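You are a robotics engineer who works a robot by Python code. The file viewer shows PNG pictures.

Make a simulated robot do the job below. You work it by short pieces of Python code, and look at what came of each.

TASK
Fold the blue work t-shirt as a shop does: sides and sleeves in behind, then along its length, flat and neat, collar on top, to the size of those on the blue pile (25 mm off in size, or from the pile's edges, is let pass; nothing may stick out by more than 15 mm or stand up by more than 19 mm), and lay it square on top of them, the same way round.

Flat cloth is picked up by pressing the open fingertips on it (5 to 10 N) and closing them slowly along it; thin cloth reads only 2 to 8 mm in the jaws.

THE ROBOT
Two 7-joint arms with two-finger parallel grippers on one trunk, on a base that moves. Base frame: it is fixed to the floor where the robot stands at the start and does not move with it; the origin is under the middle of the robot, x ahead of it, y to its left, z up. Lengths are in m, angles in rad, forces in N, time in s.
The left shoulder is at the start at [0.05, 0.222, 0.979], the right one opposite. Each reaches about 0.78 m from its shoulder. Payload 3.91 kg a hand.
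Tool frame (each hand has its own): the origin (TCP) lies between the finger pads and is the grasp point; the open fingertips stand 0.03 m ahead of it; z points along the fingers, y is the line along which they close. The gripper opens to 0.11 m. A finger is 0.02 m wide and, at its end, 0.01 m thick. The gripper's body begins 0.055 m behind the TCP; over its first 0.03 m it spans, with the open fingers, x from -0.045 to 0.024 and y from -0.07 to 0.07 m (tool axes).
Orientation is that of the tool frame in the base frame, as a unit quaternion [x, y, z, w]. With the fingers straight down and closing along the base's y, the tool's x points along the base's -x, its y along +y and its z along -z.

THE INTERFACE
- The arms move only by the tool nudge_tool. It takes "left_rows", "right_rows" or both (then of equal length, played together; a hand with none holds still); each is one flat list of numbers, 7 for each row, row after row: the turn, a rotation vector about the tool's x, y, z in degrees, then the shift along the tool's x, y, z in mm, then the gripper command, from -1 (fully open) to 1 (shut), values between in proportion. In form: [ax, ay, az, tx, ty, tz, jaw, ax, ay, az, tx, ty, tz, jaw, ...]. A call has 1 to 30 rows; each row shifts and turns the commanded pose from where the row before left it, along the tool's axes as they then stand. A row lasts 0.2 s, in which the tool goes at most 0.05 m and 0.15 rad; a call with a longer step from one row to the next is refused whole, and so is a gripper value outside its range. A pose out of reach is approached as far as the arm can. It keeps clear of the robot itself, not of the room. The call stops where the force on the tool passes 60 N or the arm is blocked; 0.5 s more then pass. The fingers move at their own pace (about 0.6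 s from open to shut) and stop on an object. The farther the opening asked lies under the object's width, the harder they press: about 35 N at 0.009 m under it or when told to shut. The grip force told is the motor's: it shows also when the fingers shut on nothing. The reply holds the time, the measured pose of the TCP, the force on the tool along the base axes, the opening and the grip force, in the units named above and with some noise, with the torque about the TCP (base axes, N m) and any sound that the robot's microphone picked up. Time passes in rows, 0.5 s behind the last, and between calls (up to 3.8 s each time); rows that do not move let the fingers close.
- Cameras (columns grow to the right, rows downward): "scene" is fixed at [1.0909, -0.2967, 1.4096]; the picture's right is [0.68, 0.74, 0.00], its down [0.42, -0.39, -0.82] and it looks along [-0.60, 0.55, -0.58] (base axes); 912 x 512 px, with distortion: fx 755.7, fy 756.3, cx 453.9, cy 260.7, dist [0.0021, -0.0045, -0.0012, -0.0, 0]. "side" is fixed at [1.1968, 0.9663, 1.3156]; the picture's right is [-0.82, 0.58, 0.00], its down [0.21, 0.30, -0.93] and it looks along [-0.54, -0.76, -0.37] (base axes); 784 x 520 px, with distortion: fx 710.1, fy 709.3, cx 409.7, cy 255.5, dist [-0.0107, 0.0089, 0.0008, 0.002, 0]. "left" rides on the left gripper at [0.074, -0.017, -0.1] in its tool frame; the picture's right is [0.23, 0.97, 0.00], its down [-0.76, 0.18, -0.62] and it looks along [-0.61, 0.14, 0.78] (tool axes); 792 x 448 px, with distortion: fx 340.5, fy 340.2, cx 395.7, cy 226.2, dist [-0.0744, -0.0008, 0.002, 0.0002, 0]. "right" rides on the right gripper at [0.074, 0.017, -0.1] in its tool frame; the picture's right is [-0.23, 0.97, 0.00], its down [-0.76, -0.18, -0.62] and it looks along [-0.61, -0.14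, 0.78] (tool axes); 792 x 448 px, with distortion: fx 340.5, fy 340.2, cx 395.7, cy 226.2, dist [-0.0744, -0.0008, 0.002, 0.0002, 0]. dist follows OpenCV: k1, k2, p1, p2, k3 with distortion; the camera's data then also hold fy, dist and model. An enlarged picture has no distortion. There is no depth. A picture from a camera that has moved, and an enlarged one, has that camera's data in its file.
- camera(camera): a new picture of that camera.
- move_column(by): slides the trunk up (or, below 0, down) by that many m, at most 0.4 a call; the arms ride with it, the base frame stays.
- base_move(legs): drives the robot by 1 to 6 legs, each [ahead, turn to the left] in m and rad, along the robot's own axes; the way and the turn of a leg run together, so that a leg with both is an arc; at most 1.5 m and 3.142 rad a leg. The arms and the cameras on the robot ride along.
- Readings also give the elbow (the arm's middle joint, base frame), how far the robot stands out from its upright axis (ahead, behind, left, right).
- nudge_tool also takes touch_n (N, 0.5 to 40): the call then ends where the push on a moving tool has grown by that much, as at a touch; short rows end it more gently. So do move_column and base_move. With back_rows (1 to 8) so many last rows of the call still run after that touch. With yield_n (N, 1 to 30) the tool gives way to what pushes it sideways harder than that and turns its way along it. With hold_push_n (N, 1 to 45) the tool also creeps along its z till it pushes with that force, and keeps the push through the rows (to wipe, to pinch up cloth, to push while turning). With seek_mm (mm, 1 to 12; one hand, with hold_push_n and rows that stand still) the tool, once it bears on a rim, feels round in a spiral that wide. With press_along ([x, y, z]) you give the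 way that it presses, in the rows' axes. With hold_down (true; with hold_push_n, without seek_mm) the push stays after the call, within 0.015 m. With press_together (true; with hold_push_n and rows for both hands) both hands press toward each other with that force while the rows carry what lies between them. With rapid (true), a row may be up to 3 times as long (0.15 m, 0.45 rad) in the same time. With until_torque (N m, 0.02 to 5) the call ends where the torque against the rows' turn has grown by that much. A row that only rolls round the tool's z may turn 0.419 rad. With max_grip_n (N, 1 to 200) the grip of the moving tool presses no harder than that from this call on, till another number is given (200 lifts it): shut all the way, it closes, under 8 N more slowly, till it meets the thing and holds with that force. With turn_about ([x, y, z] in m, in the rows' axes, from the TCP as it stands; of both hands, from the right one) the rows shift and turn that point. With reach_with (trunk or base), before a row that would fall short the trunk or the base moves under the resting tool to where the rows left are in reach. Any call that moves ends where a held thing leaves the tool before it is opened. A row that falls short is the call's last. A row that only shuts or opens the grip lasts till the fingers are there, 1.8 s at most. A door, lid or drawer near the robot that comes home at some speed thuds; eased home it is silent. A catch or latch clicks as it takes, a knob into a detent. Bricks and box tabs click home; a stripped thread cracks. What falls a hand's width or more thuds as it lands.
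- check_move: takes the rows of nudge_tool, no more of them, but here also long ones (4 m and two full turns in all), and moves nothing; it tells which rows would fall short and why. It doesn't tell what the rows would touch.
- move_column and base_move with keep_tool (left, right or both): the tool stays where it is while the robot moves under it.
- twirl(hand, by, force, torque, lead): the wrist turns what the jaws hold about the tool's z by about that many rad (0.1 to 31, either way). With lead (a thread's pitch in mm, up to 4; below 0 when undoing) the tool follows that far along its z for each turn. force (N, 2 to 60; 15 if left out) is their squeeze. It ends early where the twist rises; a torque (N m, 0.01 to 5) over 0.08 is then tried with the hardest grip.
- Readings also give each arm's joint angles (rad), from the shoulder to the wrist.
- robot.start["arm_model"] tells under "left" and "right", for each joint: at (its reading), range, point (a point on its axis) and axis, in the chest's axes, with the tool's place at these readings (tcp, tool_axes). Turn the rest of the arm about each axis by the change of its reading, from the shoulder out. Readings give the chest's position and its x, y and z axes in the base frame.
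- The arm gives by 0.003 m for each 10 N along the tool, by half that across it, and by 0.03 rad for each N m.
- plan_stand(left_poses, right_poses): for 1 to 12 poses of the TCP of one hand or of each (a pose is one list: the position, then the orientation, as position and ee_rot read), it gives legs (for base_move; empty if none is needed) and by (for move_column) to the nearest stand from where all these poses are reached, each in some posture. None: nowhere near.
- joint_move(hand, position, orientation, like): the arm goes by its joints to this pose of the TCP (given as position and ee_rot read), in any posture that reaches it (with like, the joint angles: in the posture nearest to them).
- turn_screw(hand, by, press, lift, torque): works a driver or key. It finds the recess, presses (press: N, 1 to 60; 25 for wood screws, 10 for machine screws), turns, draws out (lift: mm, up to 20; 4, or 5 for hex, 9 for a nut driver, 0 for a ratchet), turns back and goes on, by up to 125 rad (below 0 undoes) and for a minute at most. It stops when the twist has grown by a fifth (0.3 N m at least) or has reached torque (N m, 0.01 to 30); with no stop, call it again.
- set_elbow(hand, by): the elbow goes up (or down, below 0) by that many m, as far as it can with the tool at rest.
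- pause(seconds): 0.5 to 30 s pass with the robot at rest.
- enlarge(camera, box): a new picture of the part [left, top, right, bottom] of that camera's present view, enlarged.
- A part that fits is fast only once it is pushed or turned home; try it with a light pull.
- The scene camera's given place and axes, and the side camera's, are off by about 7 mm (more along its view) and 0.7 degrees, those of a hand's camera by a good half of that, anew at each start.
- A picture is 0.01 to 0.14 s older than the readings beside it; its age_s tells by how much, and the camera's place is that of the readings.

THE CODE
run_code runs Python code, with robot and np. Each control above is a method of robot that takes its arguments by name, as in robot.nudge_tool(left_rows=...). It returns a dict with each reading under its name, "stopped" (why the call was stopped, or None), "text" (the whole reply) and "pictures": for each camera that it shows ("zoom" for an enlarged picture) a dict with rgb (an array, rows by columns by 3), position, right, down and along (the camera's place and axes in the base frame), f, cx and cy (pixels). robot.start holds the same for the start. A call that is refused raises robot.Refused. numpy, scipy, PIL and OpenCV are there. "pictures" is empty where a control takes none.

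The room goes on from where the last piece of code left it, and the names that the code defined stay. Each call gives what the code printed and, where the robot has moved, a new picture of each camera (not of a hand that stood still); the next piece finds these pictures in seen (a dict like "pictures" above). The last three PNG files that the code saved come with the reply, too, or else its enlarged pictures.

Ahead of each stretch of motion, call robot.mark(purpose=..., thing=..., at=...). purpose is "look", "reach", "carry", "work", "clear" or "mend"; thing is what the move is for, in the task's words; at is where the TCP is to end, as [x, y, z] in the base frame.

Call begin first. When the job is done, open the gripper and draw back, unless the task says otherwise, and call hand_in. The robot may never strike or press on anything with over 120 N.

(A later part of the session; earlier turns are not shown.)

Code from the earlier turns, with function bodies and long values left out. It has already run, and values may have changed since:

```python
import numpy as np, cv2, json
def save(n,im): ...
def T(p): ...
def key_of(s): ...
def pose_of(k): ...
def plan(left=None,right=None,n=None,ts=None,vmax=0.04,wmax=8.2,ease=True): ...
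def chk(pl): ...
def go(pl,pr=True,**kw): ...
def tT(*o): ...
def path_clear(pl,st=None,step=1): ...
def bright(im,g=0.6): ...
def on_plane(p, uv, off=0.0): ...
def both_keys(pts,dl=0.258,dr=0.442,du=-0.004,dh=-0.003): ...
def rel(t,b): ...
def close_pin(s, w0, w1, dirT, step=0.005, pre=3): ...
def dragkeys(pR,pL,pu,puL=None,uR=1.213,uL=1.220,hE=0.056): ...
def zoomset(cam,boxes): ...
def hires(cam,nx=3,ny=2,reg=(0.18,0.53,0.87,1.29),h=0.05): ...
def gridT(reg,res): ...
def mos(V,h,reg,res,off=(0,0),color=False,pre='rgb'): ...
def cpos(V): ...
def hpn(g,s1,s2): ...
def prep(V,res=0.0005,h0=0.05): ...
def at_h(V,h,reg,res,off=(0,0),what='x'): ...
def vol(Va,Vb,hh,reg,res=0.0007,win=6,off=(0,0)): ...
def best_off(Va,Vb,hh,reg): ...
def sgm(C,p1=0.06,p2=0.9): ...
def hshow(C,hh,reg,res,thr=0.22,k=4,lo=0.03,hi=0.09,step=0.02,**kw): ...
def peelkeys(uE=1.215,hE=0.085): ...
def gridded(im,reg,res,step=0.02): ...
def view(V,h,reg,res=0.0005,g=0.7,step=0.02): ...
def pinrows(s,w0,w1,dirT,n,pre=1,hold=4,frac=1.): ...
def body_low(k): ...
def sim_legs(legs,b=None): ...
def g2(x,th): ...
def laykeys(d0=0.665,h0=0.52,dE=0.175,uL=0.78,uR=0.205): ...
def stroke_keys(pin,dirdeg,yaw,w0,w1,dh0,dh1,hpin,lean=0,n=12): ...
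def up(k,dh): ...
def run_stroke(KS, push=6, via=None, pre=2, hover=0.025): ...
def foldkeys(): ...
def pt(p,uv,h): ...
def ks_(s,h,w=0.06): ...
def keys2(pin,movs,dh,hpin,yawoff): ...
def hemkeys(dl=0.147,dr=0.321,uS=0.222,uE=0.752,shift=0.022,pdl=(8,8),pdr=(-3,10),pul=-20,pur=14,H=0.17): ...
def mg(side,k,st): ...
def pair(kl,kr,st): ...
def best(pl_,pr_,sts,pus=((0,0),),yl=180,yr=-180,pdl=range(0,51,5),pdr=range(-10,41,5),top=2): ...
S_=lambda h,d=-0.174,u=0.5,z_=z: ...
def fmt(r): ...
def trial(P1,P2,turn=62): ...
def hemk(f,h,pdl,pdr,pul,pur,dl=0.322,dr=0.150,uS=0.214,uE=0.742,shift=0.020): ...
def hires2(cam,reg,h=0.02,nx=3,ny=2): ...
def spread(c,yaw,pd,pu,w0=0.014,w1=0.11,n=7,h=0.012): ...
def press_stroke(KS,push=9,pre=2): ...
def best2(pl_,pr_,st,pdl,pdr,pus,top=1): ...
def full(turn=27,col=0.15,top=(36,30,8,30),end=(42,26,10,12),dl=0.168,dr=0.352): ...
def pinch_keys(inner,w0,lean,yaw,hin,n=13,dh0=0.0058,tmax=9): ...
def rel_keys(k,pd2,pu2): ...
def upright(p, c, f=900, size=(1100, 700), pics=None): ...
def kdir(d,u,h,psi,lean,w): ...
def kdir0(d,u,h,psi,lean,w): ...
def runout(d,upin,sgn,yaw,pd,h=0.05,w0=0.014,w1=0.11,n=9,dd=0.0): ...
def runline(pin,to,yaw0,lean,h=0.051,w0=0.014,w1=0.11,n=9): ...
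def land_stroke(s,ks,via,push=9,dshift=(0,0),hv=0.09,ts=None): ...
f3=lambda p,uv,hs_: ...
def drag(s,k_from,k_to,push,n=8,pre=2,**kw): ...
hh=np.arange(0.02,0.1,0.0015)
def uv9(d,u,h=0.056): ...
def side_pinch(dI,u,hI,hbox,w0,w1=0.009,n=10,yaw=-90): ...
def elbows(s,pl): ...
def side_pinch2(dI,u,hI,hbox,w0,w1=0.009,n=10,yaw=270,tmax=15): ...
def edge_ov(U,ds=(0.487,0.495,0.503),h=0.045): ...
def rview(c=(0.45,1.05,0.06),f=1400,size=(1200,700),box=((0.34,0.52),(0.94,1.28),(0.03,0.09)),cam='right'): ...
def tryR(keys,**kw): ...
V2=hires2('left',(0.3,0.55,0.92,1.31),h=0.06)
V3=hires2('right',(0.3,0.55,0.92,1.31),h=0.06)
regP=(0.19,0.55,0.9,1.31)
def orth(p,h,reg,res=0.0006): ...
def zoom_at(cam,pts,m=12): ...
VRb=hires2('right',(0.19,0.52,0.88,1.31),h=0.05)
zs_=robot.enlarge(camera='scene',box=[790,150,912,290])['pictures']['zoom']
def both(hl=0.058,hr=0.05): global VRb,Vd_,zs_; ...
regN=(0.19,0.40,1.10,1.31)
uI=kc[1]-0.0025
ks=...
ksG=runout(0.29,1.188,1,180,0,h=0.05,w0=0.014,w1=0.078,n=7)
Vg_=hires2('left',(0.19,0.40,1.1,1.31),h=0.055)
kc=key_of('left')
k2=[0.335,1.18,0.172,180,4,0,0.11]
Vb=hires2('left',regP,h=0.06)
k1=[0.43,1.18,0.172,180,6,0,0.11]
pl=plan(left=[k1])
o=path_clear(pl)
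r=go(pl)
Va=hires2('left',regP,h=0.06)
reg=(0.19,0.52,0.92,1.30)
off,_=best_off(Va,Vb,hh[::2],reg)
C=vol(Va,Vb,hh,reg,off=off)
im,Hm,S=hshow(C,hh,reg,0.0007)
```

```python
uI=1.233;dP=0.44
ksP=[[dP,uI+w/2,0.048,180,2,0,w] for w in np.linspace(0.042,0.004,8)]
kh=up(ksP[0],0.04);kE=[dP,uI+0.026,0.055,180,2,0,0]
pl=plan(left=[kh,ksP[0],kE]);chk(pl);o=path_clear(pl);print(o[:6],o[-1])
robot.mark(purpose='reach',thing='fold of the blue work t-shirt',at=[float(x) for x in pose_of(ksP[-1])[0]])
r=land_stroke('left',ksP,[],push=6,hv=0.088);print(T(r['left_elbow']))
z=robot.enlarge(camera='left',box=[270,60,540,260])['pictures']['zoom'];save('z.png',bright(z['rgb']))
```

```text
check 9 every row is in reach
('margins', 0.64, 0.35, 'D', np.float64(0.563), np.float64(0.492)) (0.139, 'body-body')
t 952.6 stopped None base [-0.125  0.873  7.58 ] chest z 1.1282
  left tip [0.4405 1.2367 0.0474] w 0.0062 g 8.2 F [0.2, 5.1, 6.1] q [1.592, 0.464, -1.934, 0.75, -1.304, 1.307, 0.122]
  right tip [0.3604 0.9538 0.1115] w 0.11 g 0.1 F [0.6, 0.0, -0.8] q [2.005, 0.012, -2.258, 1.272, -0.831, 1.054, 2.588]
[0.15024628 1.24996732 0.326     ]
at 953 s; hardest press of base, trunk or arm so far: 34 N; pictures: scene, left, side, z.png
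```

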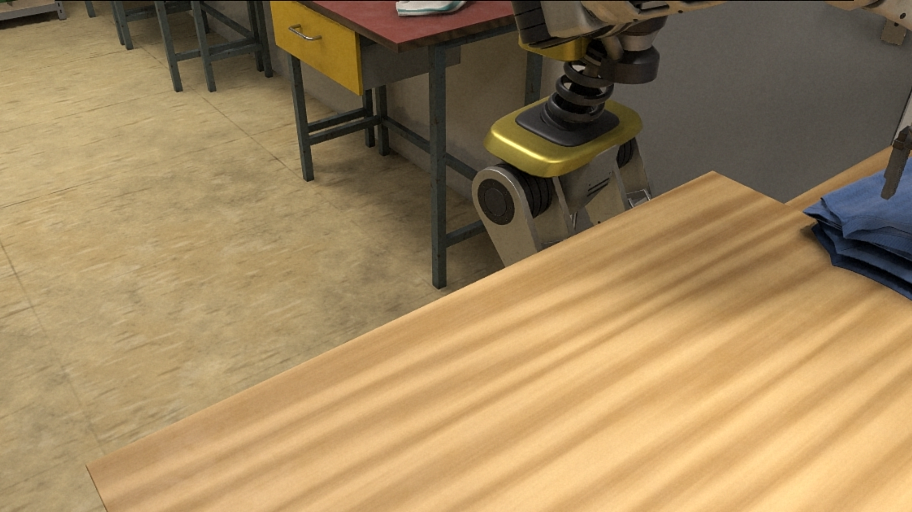

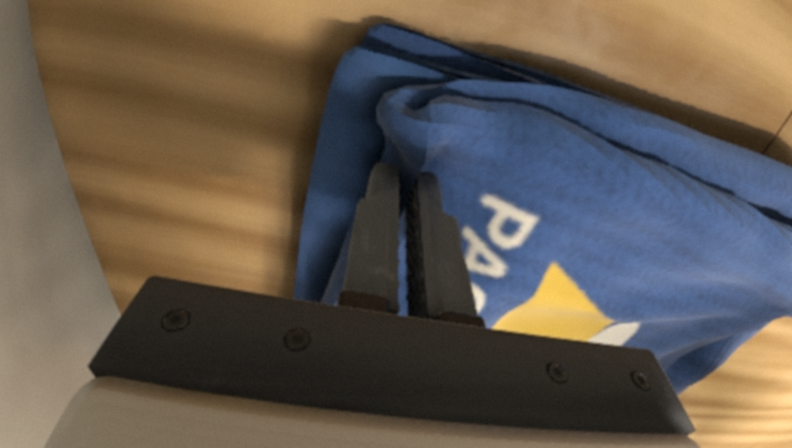

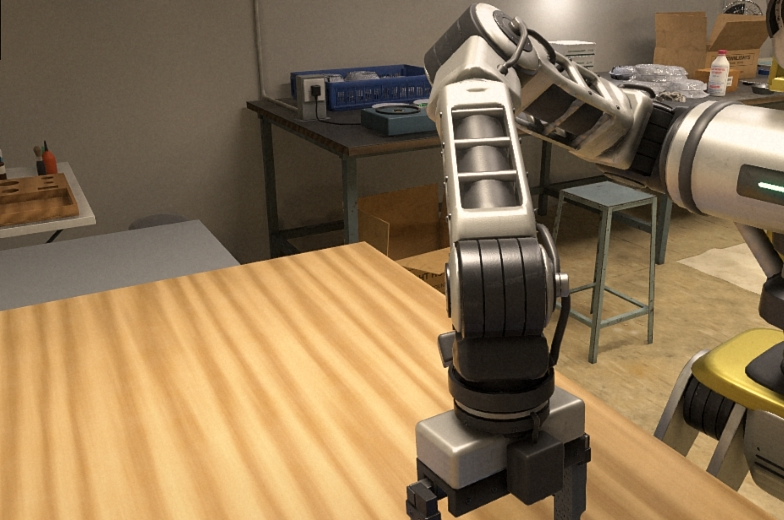

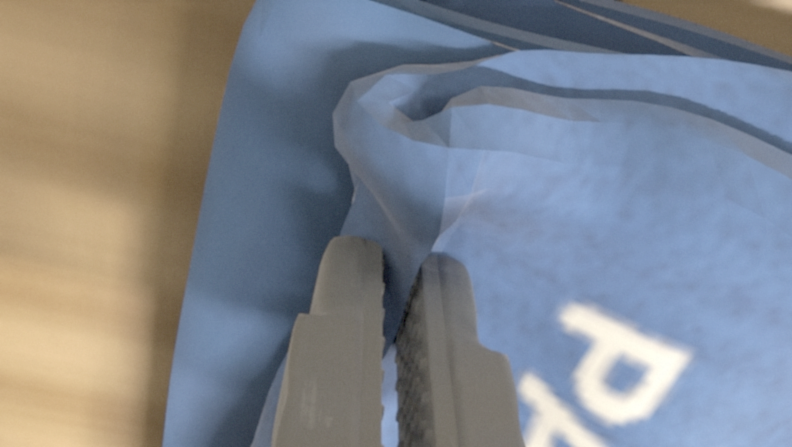

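```python
kc=key_of('left')
k1=[kc[0],kc[1]+0.001,0.056,180,2,0,0.0];k2=[kc[0]+0.002,kc[1]+0.023,0.056,180,2,0,0.0]
pl=plan(left=[k1,k2],n=9);chk(pl)
robot.mark(purpose='work',thing='draw the blue work t-shirt square onto the pile',at=[float(x) for x in pose_of(k2)[0]])
r=go(pl)
both()
```

```text
check 9 every row is in reach
t 954.7 stopped None base [-0.125  0.873  7.58 ] chest z 1.1282
  left tip [0.4418 1.2567 0.0534] w 0.0037 g 35.2 F [-0.7, -0.5, 0.8] q [1.581, 0.456, -1.915, 0.642, -1.281, 1.347, 0.024]
  right tip [0.3606 0.9538 0.1114] w 0.11 g 0.0 F [0.6, 0.0, -0.7] q [2.005, 0.012, -2.258, 1.274, -0.831, 1.054, 2.588]
cams [0.511 1.276 0.186] [0.346 0.868 0.234]
at 955 s; hardest press of base, trunk or arm so far: 34 N; pictures: scene, left, side, o.png, s.png
```

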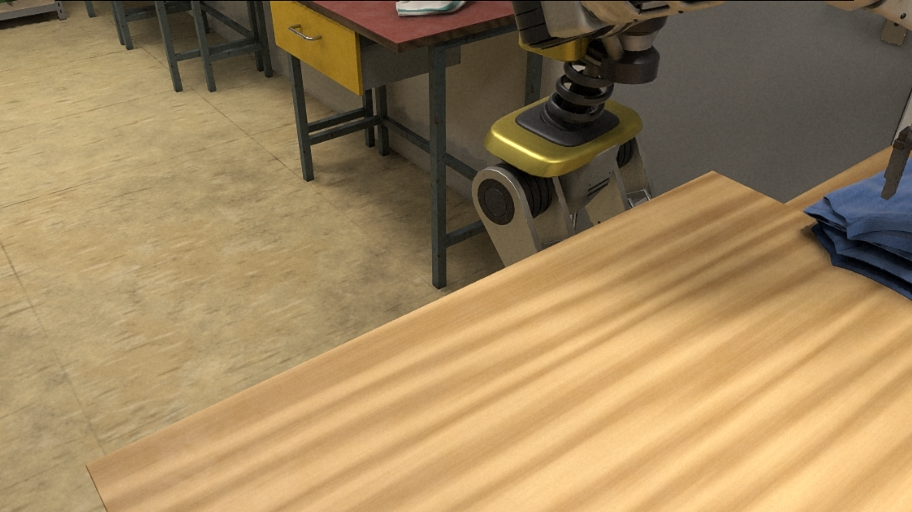

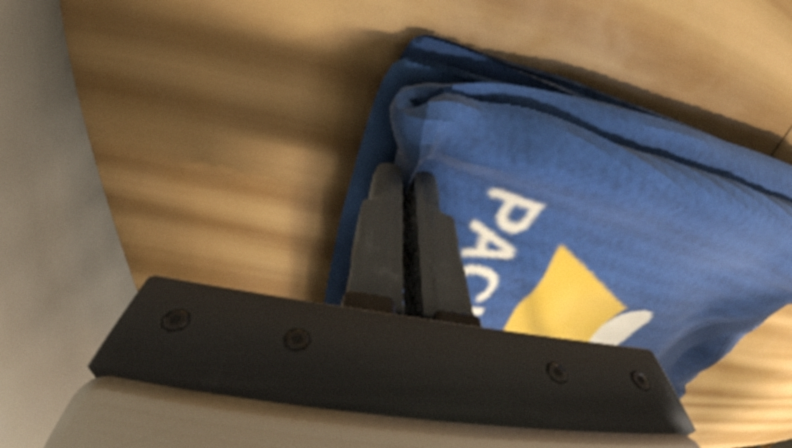

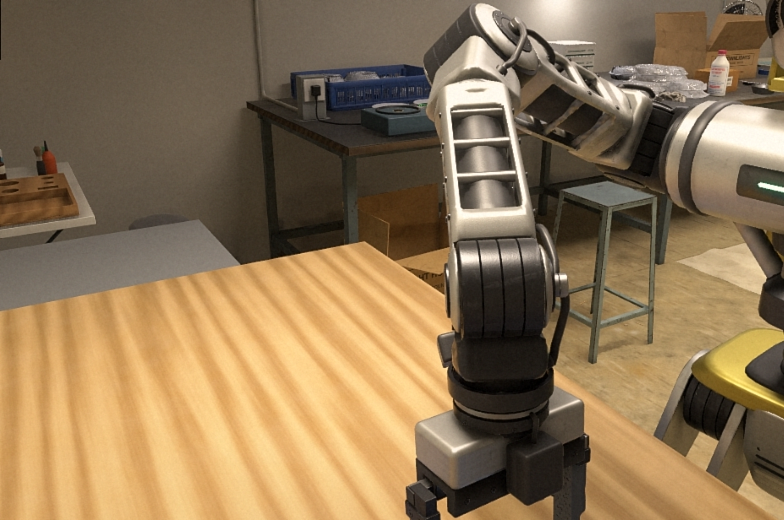

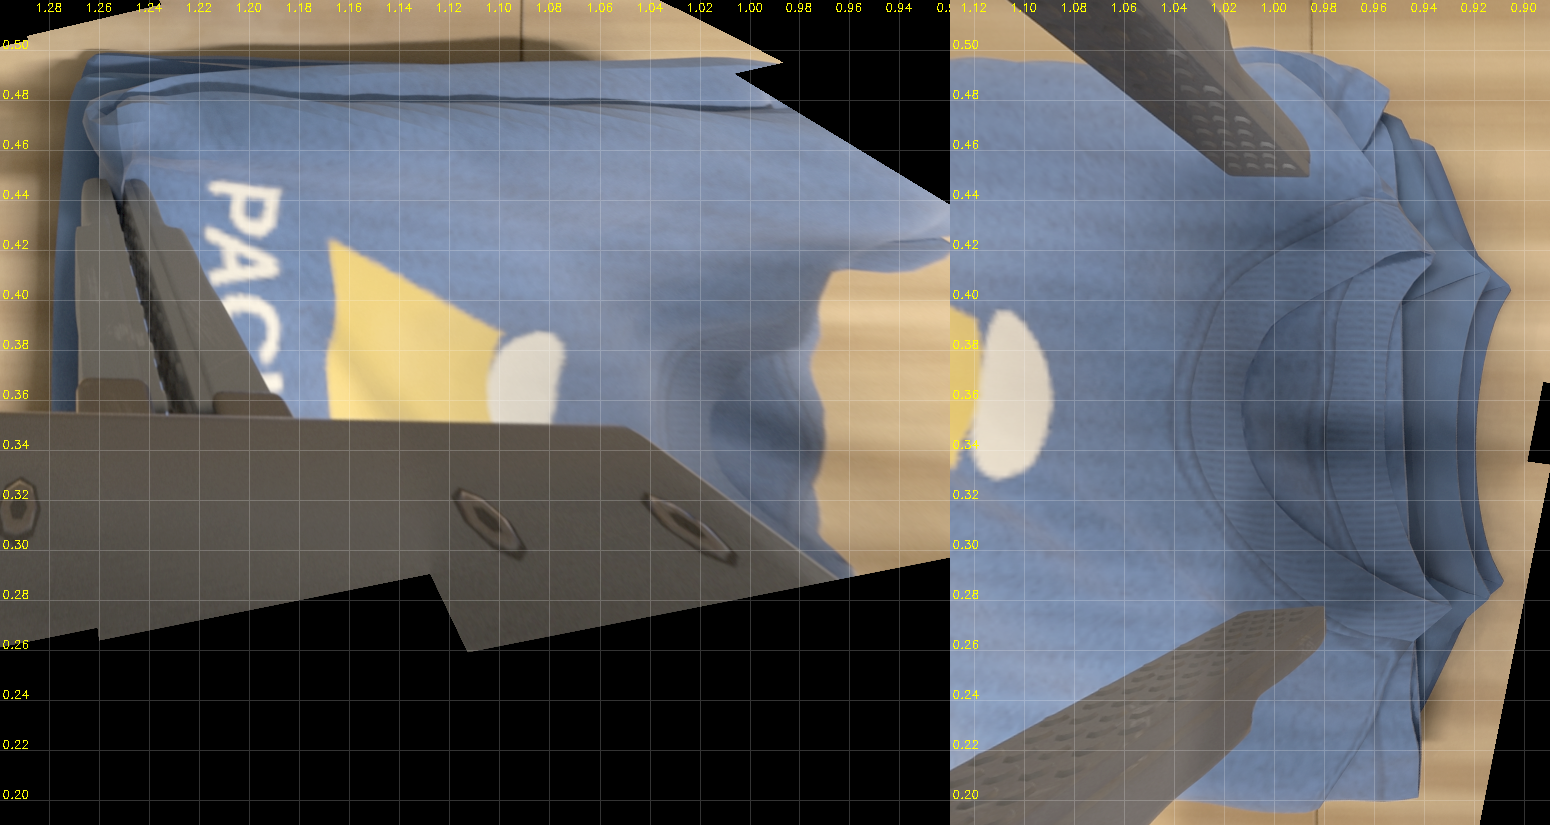

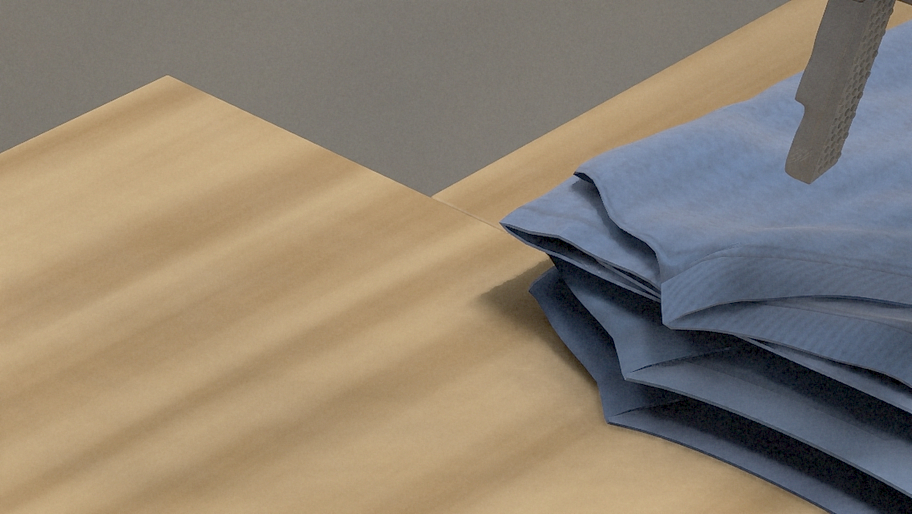

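```python
zR=zoom_at('right',[(0.19,0.92,0.04),(0.30,0.92,0.04),(0.19,1.02,0.07),(0.30,1.0,0.07)])
save('a.png',bright(zR['rgb']))
for nm,uv in [('hem corner',(500,223)),('sh corner',(574,173)),('tip',(664,325)),('edge',(640,148)),('edge2',(760,95))]:
    print(nm,f3(zs_,uv,[0.04,0.045,0.05,0.06,0.07]))
```

```text
hem corner [(0.193, 0.956, 0.04), (0.197, 0.947, 0.045), (0.201, 0.939, 0.05), (0.208, 0.922, 0.06), (0.216, 0.905, 0.07)]
sh corner [(0.189, 1.014, 0.04), (0.193, 1.005, 0.045), (0.197, 0.996, 0.05), (0.204, 0.979, 0.06), (0.212, 0.961, 0.07)]
tip [(0.271, 0.939, 0.04), (0.274, 0.93, 0.045), (0.277, 0.922, 0.05), (0.283, 0.906, 0.06), (0.289, 0.889, 0.07)]
edge [(0.194, 1.054, 0.04), (0.198, 1.045, 0.045), (0.202, 1.036, 0.05), (0.209, 1.017, 0.06), (0.217, 0.999, 0.07)]
edge2 [(0.2, 1.137, 0.04), (0.204, 1.127, 0.045), (0.208, 1.117, 0.05), (0.215, 1.096, 0.06), (0.223, 1.076, 0.07)]
at 955 s; hardest press of base, trunk or arm so far: 34 N; pictures: a.png
```

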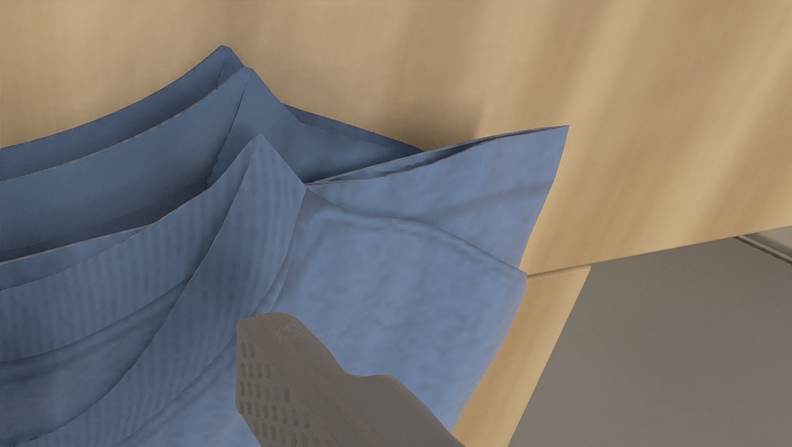

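```python
for nm,a_,b_ in [('hem corner',(569,125),(500,223)),('sh corner',(526,274),(574,173)),('tip',(260,134),(664,325)),('pile tip',(247,67),(627,378)),('low tip',(223,45),(607,422))]:
    try: print(nm,tT((zR,a_),(zs_,b_)))
    except Exception as e: print(e)
    print('   ',f3(zR,a_,[0.0,0.02,0.04,0.045,0.05,0.06,0.07]))
```

```text
hem corner (array([0.1981, 0.9444, 0.0465]), [0.0002, 0.0002])
    [(0.162, 0.963, 0.0), (0.177, 0.955, 0.02), (0.193, 0.947, 0.04), (0.197, 0.945, 0.045), (0.201, 0.943, 0.05), (0.209, 0.939, 0.06), (0.217, 0.935, 0.07)]
sh corner (array([0.2057, 0.9759, 0.0613]), [0.0002, 0.0002])
    [(0.156, 1.014, 0.0), (0.172, 1.002, 0.02), (0.189, 0.989, 0.04), (0.193, 0.986, 0.045), (0.197, 0.983, 0.05), (0.205, 0.977, 0.06), (0.213, 0.97, 0.07)]
tip (array([0.2741, 0.9315, 0.0443]), [0.0007, 0.0007])
    [(0.258, 0.946, 0.0), (0.266, 0.94, 0.02), (0.273, 0.933, 0.04), (0.275, 0.931, 0.045), (0.277, 0.93, 0.05), (0.281, 0.926, 0.06), (0.284, 0.923, 0.07)]
pile tip (array([0.2719, 0.9208, 0.024 ]), [0.0005, 0.0005])
    [(0.264, 0.927, 0.0), (0.271, 0.922, 0.02), (0.278, 0.917, 0.04), (0.28, 0.916, 0.045), (0.282, 0.914, 0.05), (0.285, 0.912, 0.06), (0.289, 0.909, 0.07)]
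low tip (array([0.2718, 0.9188, 0.0044]), [0.0011, 0.0011])
    [(0.272, 0.92, 0.0), (0.278, 0.915, 0.02), (0.284, 0.911, 0.04), (0.286, 0.91, 0.045), (0.287, 0.909, 0.05), (0.291, 0.907, 0.06), (0.294, 0.904, 0.07)]
at 955 s; hardest press of base, trunk or arm so far: 34 N; pictures: none, as the robot has not moved
```

```python
kS0=kdir(0.468,1.09,0.056,-25,32,0.0);kS1=kdir(0.473,1.005,0.056,-25,32,0.0);kh=up(kS0,0.042)
pl,o=tryR([[0.42,1.02,0.125,-238,9,18,0.05],kh]);print(o);t=chk(pl);assert 'every row' in t and not isinstance(o,str) and o[2][0]>0.04
robot.mark(purpose='reach',thing='far shoulder of the blue work t-shirt',at=[float(x) for x in pose_of(kS0)[0]])
r=go(pl,pr=False);print(r['stopped'])
robot.mark(purpose='work',thing='press the far shoulder of the blue work t-shirt flat',at=[float(x) for x in pose_of(kS1)[0]])
ks=[list(np.array(kS0)+(np.array(kS1)-np.array(kS0))*f) for f in np.linspace(0,1,11)]
r=press_stroke({'right':ks},push=8)
def farview():
    global V2,V3,z
    regF=(0.36,0.54,0.92,1.31)
    V2=hires2('left',(0.3,0.55,0.92,1.31),h=0.06)
    c=gridded(bright(mos(V2,0.055,regF,0.0004).astype(np.uint8)),regF,0.0004)
    V3=hires2('right',(0.3,0.55,0.92,1.31),h=0.06)
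    c2=gridded(bright(mos(V3,0.055,regF,0.0004).astype(np.uint8)),regF,0.0004)
    save('o.png',np.vstack([c,c2]))
    z=robot.enlarge(camera='right',box=[330,40,670,290])['pictures']['zoom'];save('z.png',bright(z['rgb'],0.5))
farview()
```

```text
(0.24, 0.569, (0.083, 'body-body'))
check 11 every row is in reach
None
t 961.7 stopped None base [-0.125  0.873  7.58 ] chest z 1.1282
  left tip [0.4419 1.2566 0.053 ] w 0.0037 g 35.0 F [-1.3, -2.0, 0.3] q [1.578, 0.452, -1.913, 0.637, -1.281, 1.347, 0.021]
  right tip [0.4728 1.008  0.053 ] w 0.0 g 26.6 F [1.3, 7.8, 7.1] q [1.606, 0.089, -2.023, 0.967, -1.108, 0.663, 1.278]
at 962 s; hardest press of base, trunk or arm so far: 34 N; pictures: scene, right, side, o.png, z.png
```

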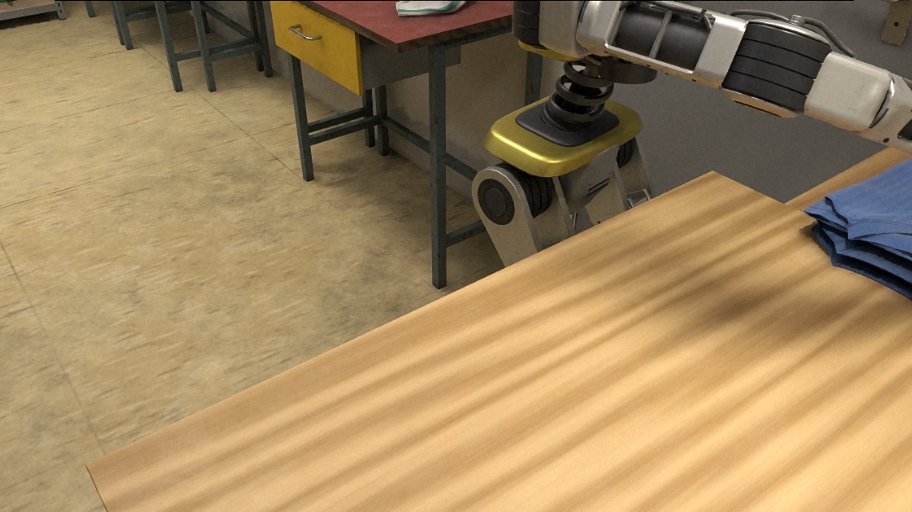

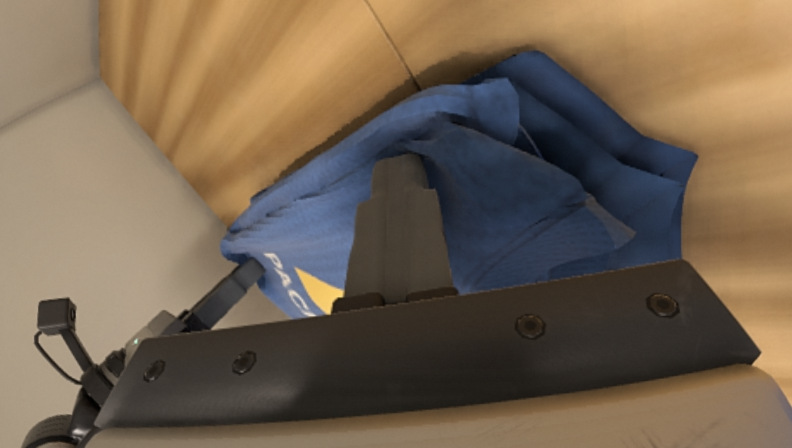

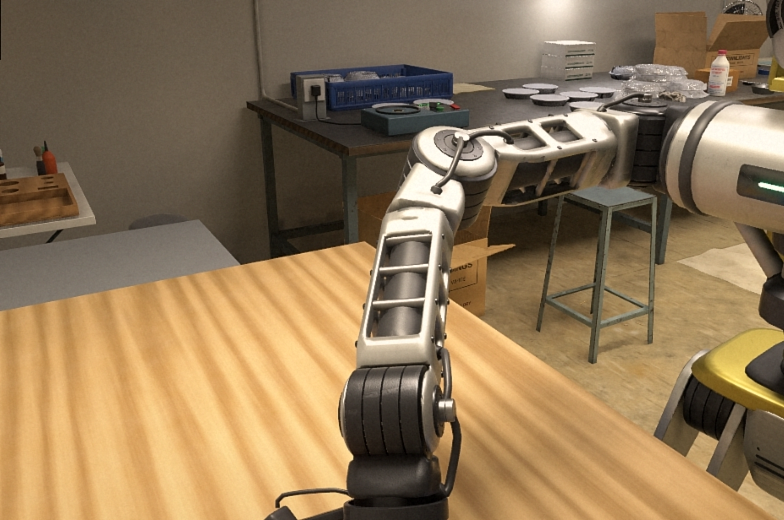

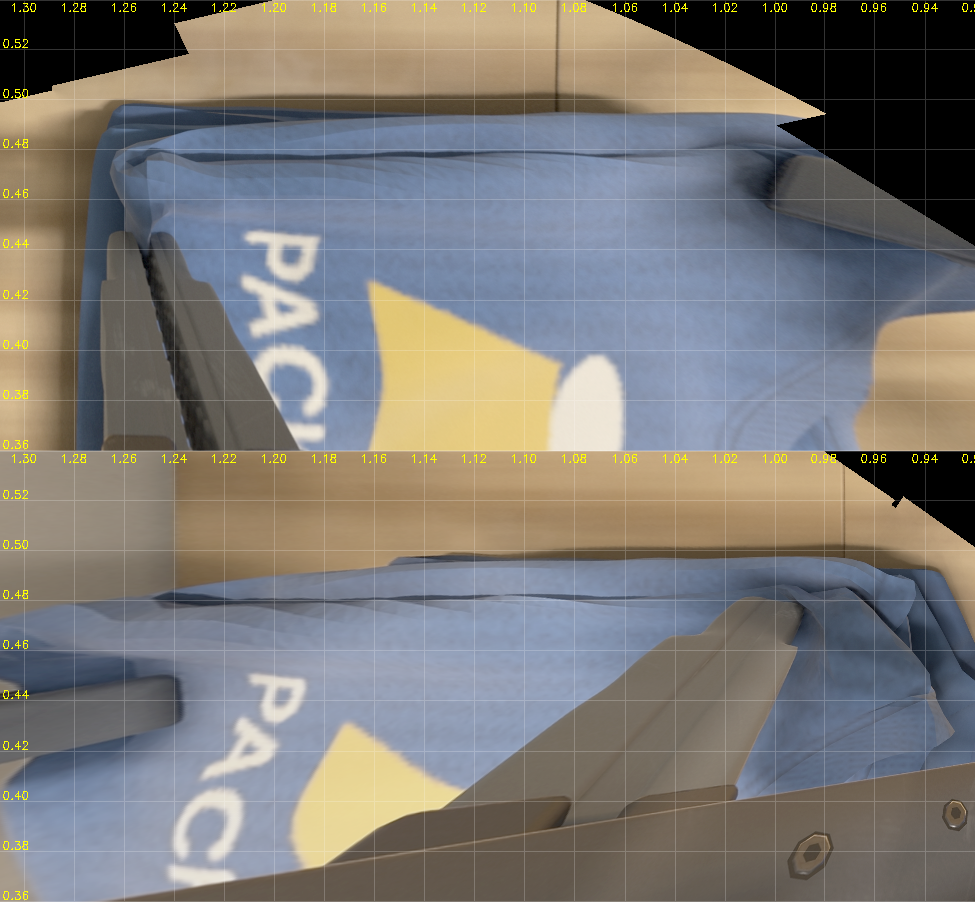

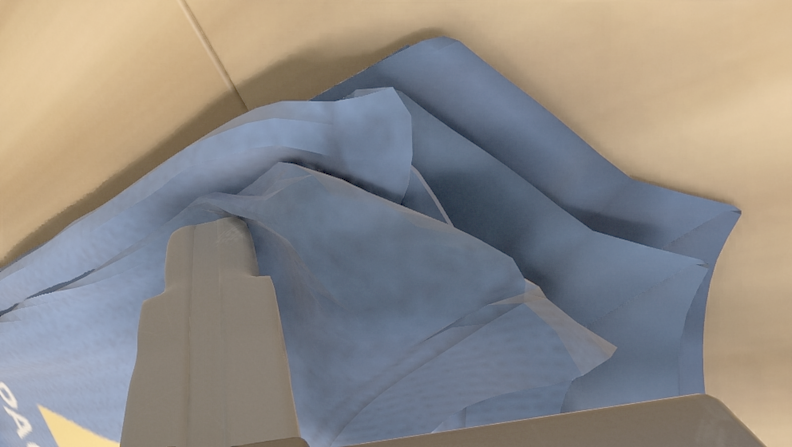

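```python
k0=np.array(kS1);k0[2]=key_of('right')[2];k1=k0.copy();k1[1]-=0.022;k1[0]-=0.002
robot.mark(purpose='work',thing='press the far shoulder of the blue work t-shirt flat',at=[float(x) for x in pose_of(k1)[0]])
r=drag('right',k0,k1,9,n=5,pre=1,hold_down=True)
farview()
```

```text
t 963.3 stopped None base [-0.125  0.873  7.58 ] chest z 1.1282
  left tip [0.442  1.2559 0.0532] w 0.0037 g 34.6 F [-1.4, -2.2, 0.3] q [1.578, 0.452, -1.913, 0.639, -1.279, 1.347, 0.021]
  right tip [0.4711 0.9846 0.051 ] w 0.0 g 26.9 F [0.3, 5.9, 8.1] q [1.621, 0.164, -2.035, 1.052, -1.119, 0.644, 1.283]
at 963 s; hardest press of base, trunk or arm so far: 34 N; pictures: scene, right, side, o.png, z.png
```

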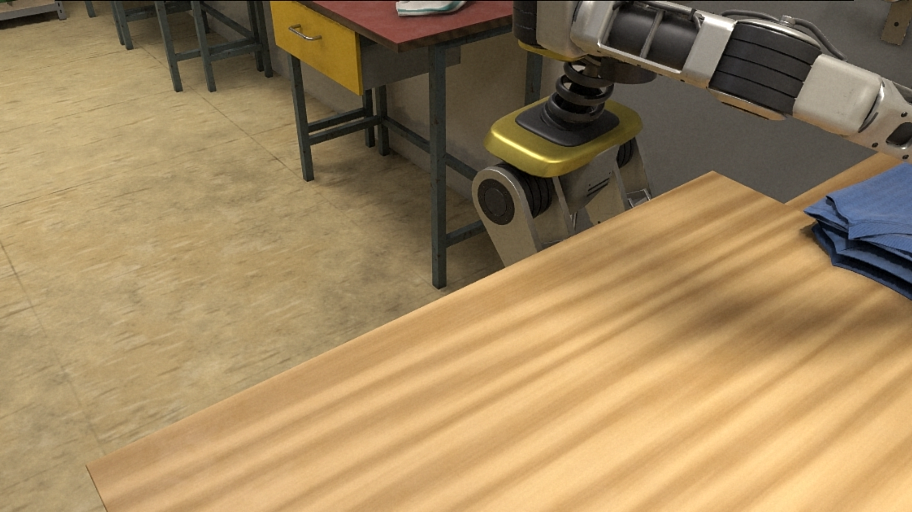

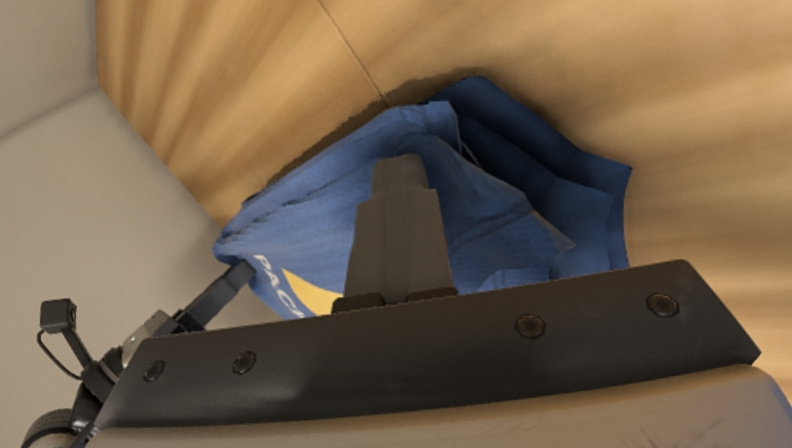

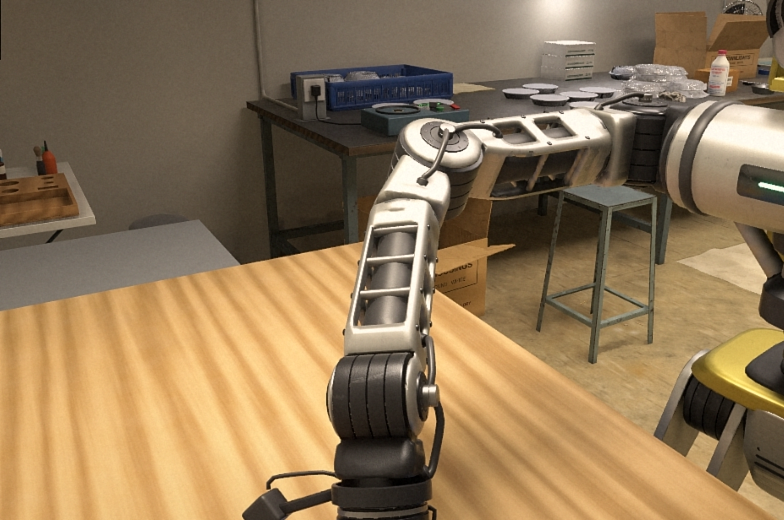

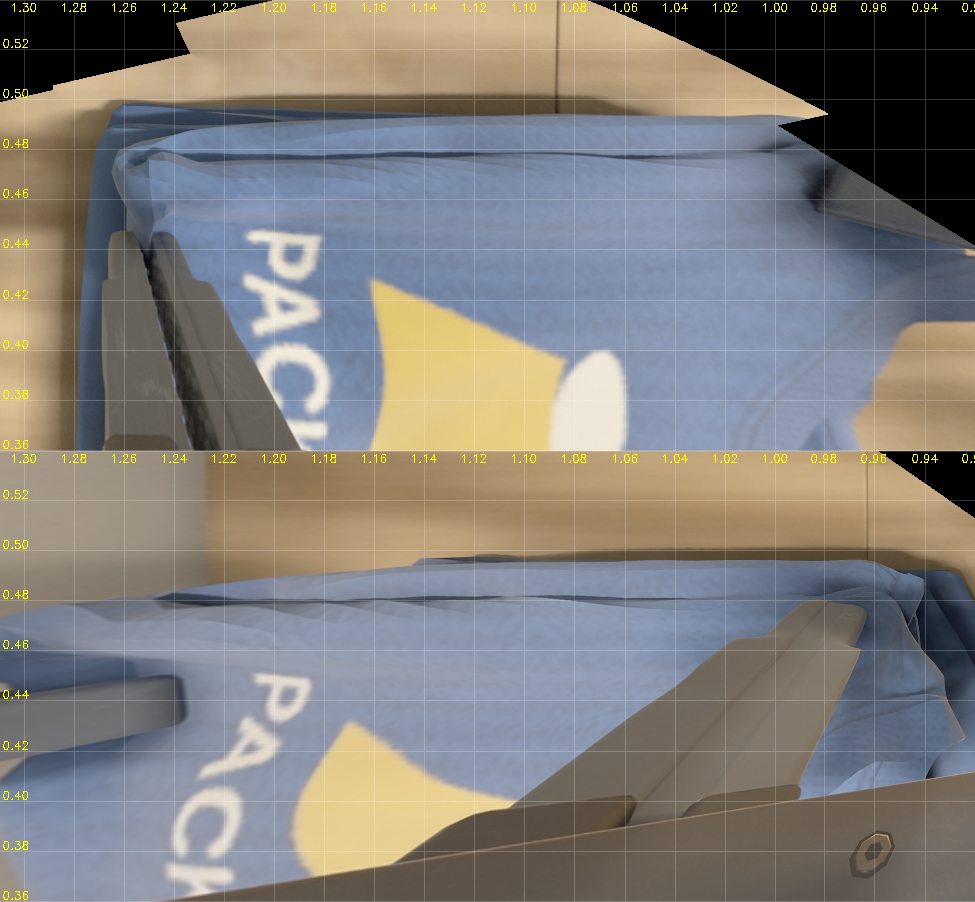

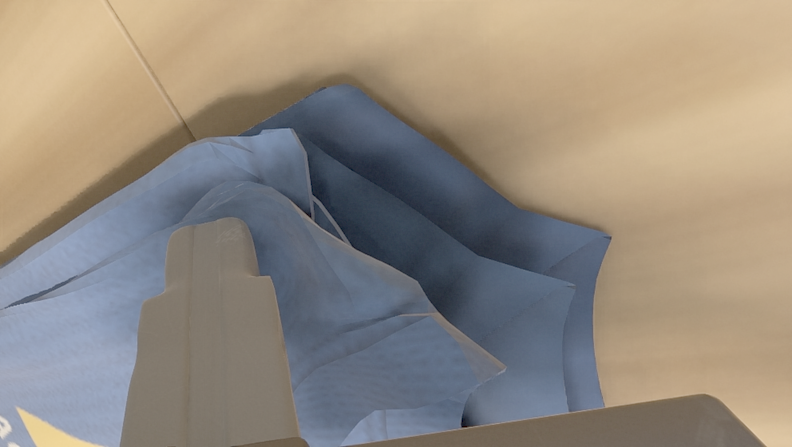

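```python
kc=key_of('left');uI=kc[1]-0.0025
ksH=runline((0.441,1.183),(0.458,1.272),180,2,h=0.05,w0=0.014,w1=0.08,n=7);kh=list(ksH[0]);kh[2]=0.094
ks=[[kc[0],kc[1],0.0505,180,2,0,0.0],[kc[0],uI+0.02,0.0505,180,2,0,0.04],[kc[0],uI+0.016,0.092,180,2,0,0.045],kh]
pl=plan(left=ks,n=14);t=chk(pl);assert 'every row' in t
robot.mark(purpose='work',thing='press the fold of the blue work t-shirt flat',at=[float(x) for x in pose_of(ksH[-1])[0]])
r=go(pl,pr=False);print(r['stopped'])
Vq=hires2('left',(0.3,0.55,1.1,1.31),h=0.06);regF=(0.36,0.54,1.05,1.31)
c=gridded(bright(mos(Vq,0.055,regF,0.0004).astype(np.uint8)),regF,0.0004)
r=press_stroke({'left':ksH},push=10)
Vq=hires2('left',(0.3,0.55,1.1,1.31),h=0.06)
c2=gridded(bright(mos(Vq,0.05,regF,0.0004).astype(np.uint8)),regF,0.0004)
save('o.png',np.hstack([c,c2]))
```

```text
check 14 every row is in reach
None
t 970.6 stopped None base [-0.125  0.873  7.58 ] chest z 1.1282
  left tip [0.4498 1.2233 0.0462] w 0.0781 g 2.7 F [-1.6, -4.5, 8.4] q [1.553, 0.401, -1.874, 0.641, -1.309, 1.337, -0.106]
  right tip [0.471  0.9839 0.0507] w 0.0 g 27.1 F [0.7, 3.0, 8.5] q [1.62, 0.162, -2.035, 1.049, -1.121, 0.646, 1.283]
at 971 s; hardest press of base, trunk or arm so far: 34 N; pictures: scene, left, side, o.png
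```

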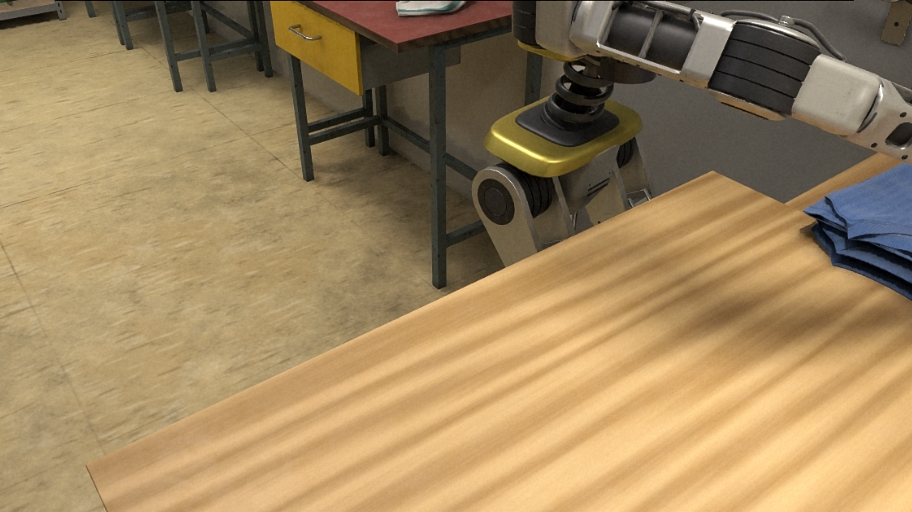

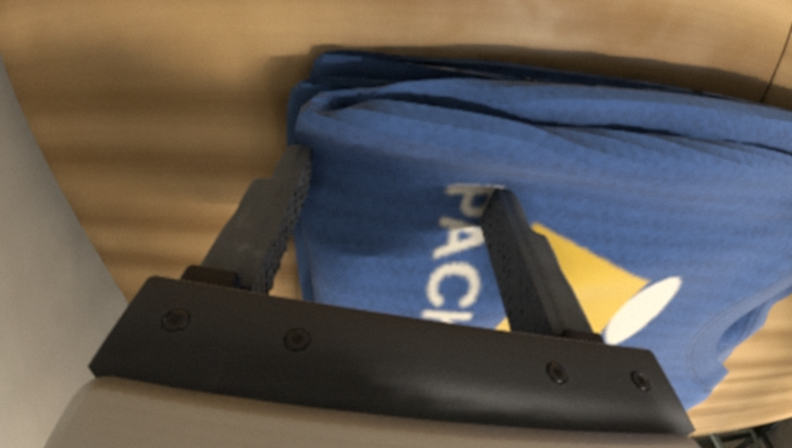

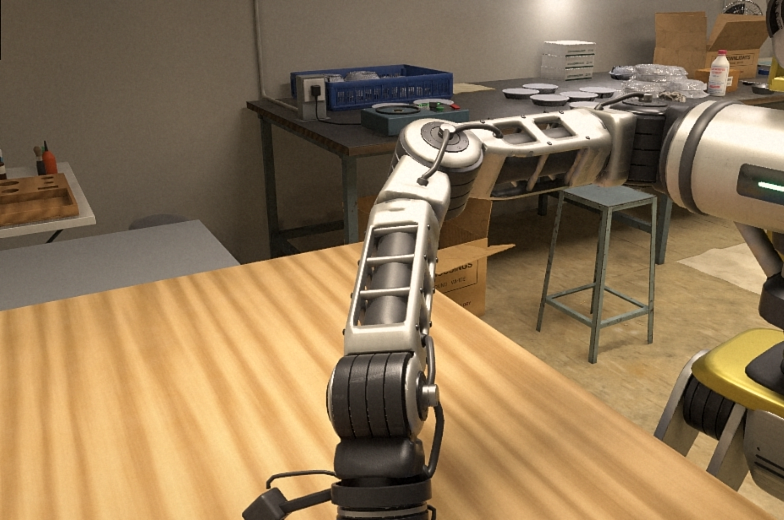

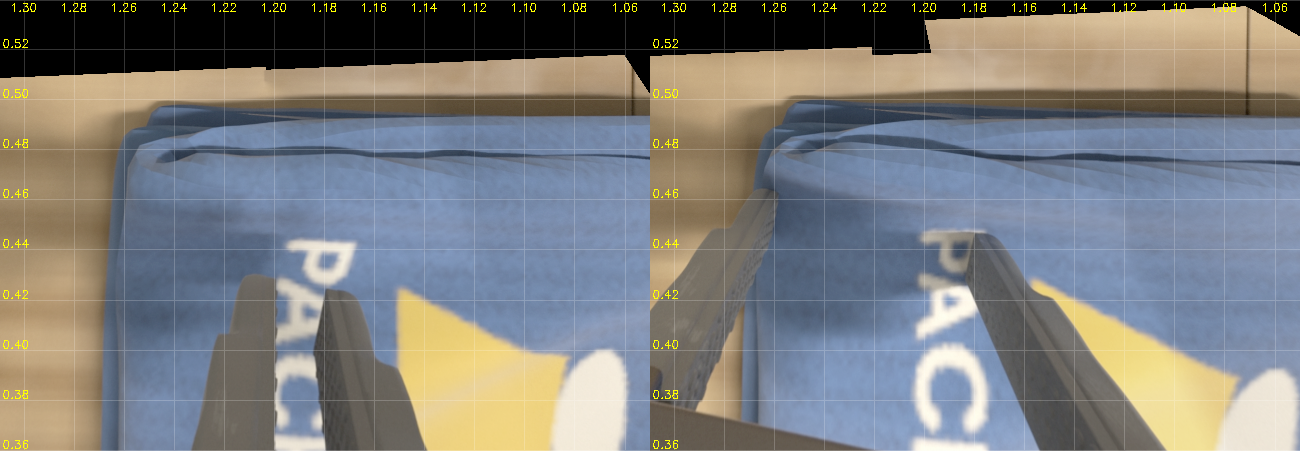

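```python
zs_=robot.enlarge(camera='scene',box=[795,180,885,260])['pictures']['zoom'];save('s.png',bright(zs_['rgb'],0.5));print(zs_['rgb'].shape)
```

```text
(514, 912, 3)
at 971 s; hardest press of base, trunk or arm so far: 34 N; pictures: s.png
```

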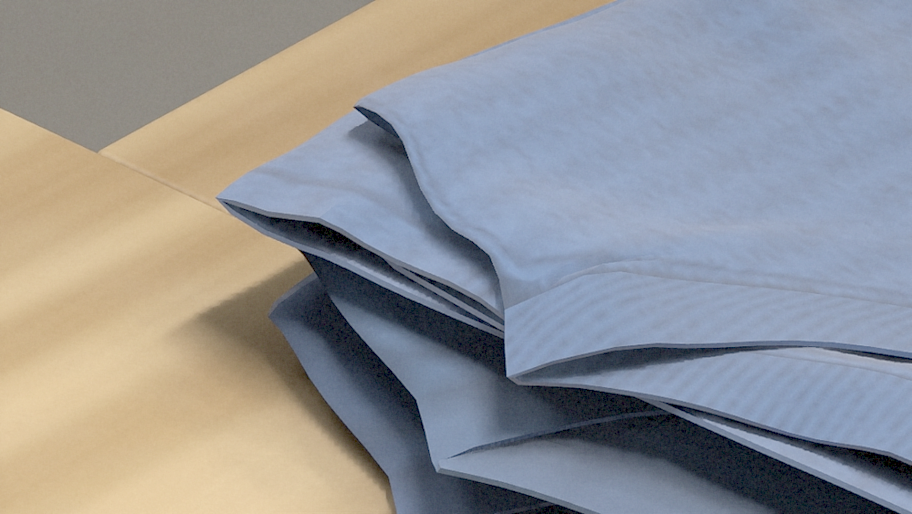

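```python
kl=key_of('left');kr=key_of('right')
kLp=[0.25,1.205,0.10,180,-5,0,0.0]
for yaw,pu in((-270,0),(-262,0),(-90,0)):
    kF=[0.222,0.948,0.09,yaw,0,pu,0.0]
    pl=plan(left=[up(kl,0.045),[0.36,1.21,0.12,176,0,0,0.05],kLp],right=[up(kr,0.045),[0.35,0.96,0.125,(yaw-205)/2,6,14,0.0],kF]);o=path_clear(pl)
    print(yaw,pl['n'],o if isinstance(o,str) else (o[:6],o[-1]))
    if pl['n']<=30: chk(pl)
    if not isinstance(o,str): print(elbows('left',pl)[-1],elbows('right',pl)[-1])
```

```text
-270 24 (('margins', 0.54, 0.12, 'D', np.float64(0.564), np.float64(0.522)), (0.135, 'body-body'))
check 24 every row is in reach
[0.032 1.362 0.369] [0.148 0.77  0.525]
-262 21 (('margins', 0.54, 0.18, 'D', np.float64(0.564), np.float64(0.522)), (0.13, 'body-body'))
check 21 every row is in reach
[0.032 1.362 0.369] [0.163 0.755 0.517]
-90 38 (('margins', 0.54, 0.58, 'D', np.float64(0.564), np.float64(0.522)), (0.075, 'body-cam'))
[0.032 1.362 0.369] [0.25  0.666 0.363]
at 971 s; hardest press of base, trunk or arm so far: 34 N; pictures: scene, side
```

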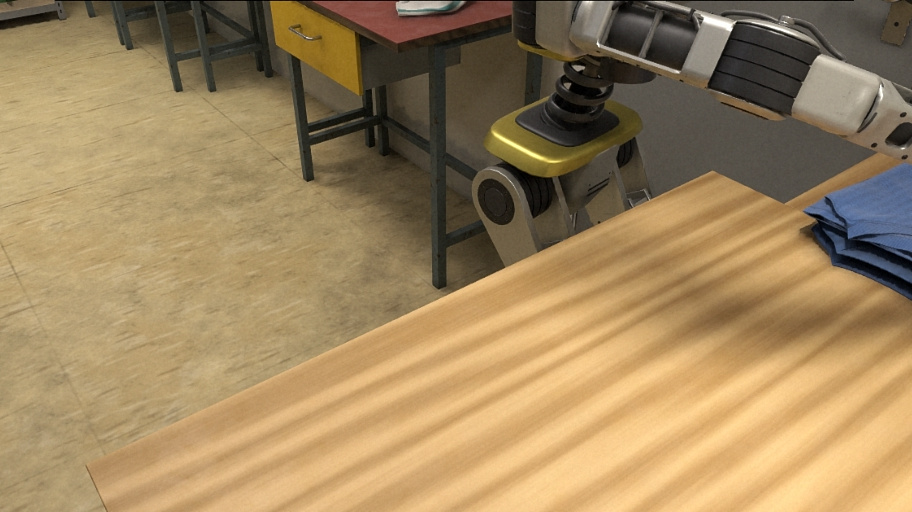

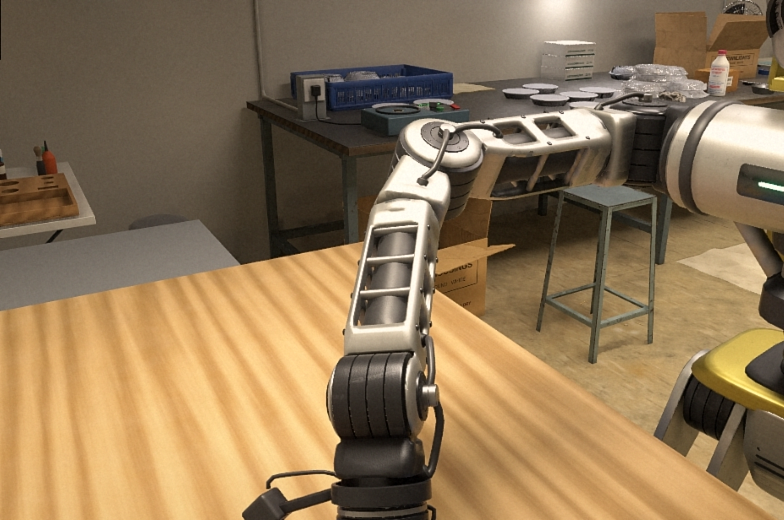

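```python
kF=[0.222,0.948,0.088,-262,0,0,0.0];kL1=[0.335,1.18,0.165,180,2,0,0.11]
pl=plan(left=[up(kl,0.045),[0.40,1.2,0.135,175,2,0,0.1],kL1],right=[up(kr,0.045),[0.35,0.96,0.125,-233,6,14,0.0],kF]);o=path_clear(pl);print(o[:6],o[-1]);t=chk(pl);assert 'every row' in t
robot.mark(purpose='reach',thing='near hem corner of the blue work t-shirt',at=[float(x) for x in pose_of(kF)[0]])
r=go(pl);print(T(r['left_elbow']),T(r['right_elbow']))
def nearview(hr=0.048):
    global VRb,Vb,zs_
    regE=(0.17,0.32,0.90,1.05)
    VRb=hires2('right',regE,h=0.05)
    b=gridded(bright(mos(VRb,hr,regE,0.00025).astype(np.uint8)),regE,0.00025)
    zs_=robot.enlarge(camera='scene',box=[795,180,885,260])['pictures']['zoom']
    save('b.png',b);save('s.png',bright(zs_['rgb'],0.5));print(T(VRb['base']['position']).round(3))
nearview()
Vb=hires2('left',regP,h=0.06);reg=(0.19,0.52,0.92,1.30)
save('o.png',gridded(bright(mos(Vb,0.06,reg,0.0004).astype(np.uint8)),reg,0.0004))
```

```text
('margins', 0.54, 0.18, 'D', np.float64(0.564), np.float64(0.522)) (0.121, 'body-body')
check 21 every row is in reach
t 975.5 stopped None base [-0.125  0.873  7.58 ] chest z 1.1279
  left tip [0.3352 1.1821 0.1592] w 0.1073 g 0.0 F [0.3, 0.8, 0.1] q [1.927, 0.789, -1.918, 1.559, -1.351, 1.464, 0.586]
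  right tip [0.2219 0.9459 0.0837] w 0.0 g 27.5 F [-1.0, 0.5, 1.0] q [2.208, -0.093, -2.292, 1.787, -0.888, 0.826, 2.911]
[0.07702882 1.32232893 0.398     ] [0.18877461 0.73127997 0.492     ]
[0.215 0.873 0.215]
at 975 s; hardest press of base, trunk or arm so far: 34 N; pictures: scene, right, left, side, b.png, s.png, o.png
```

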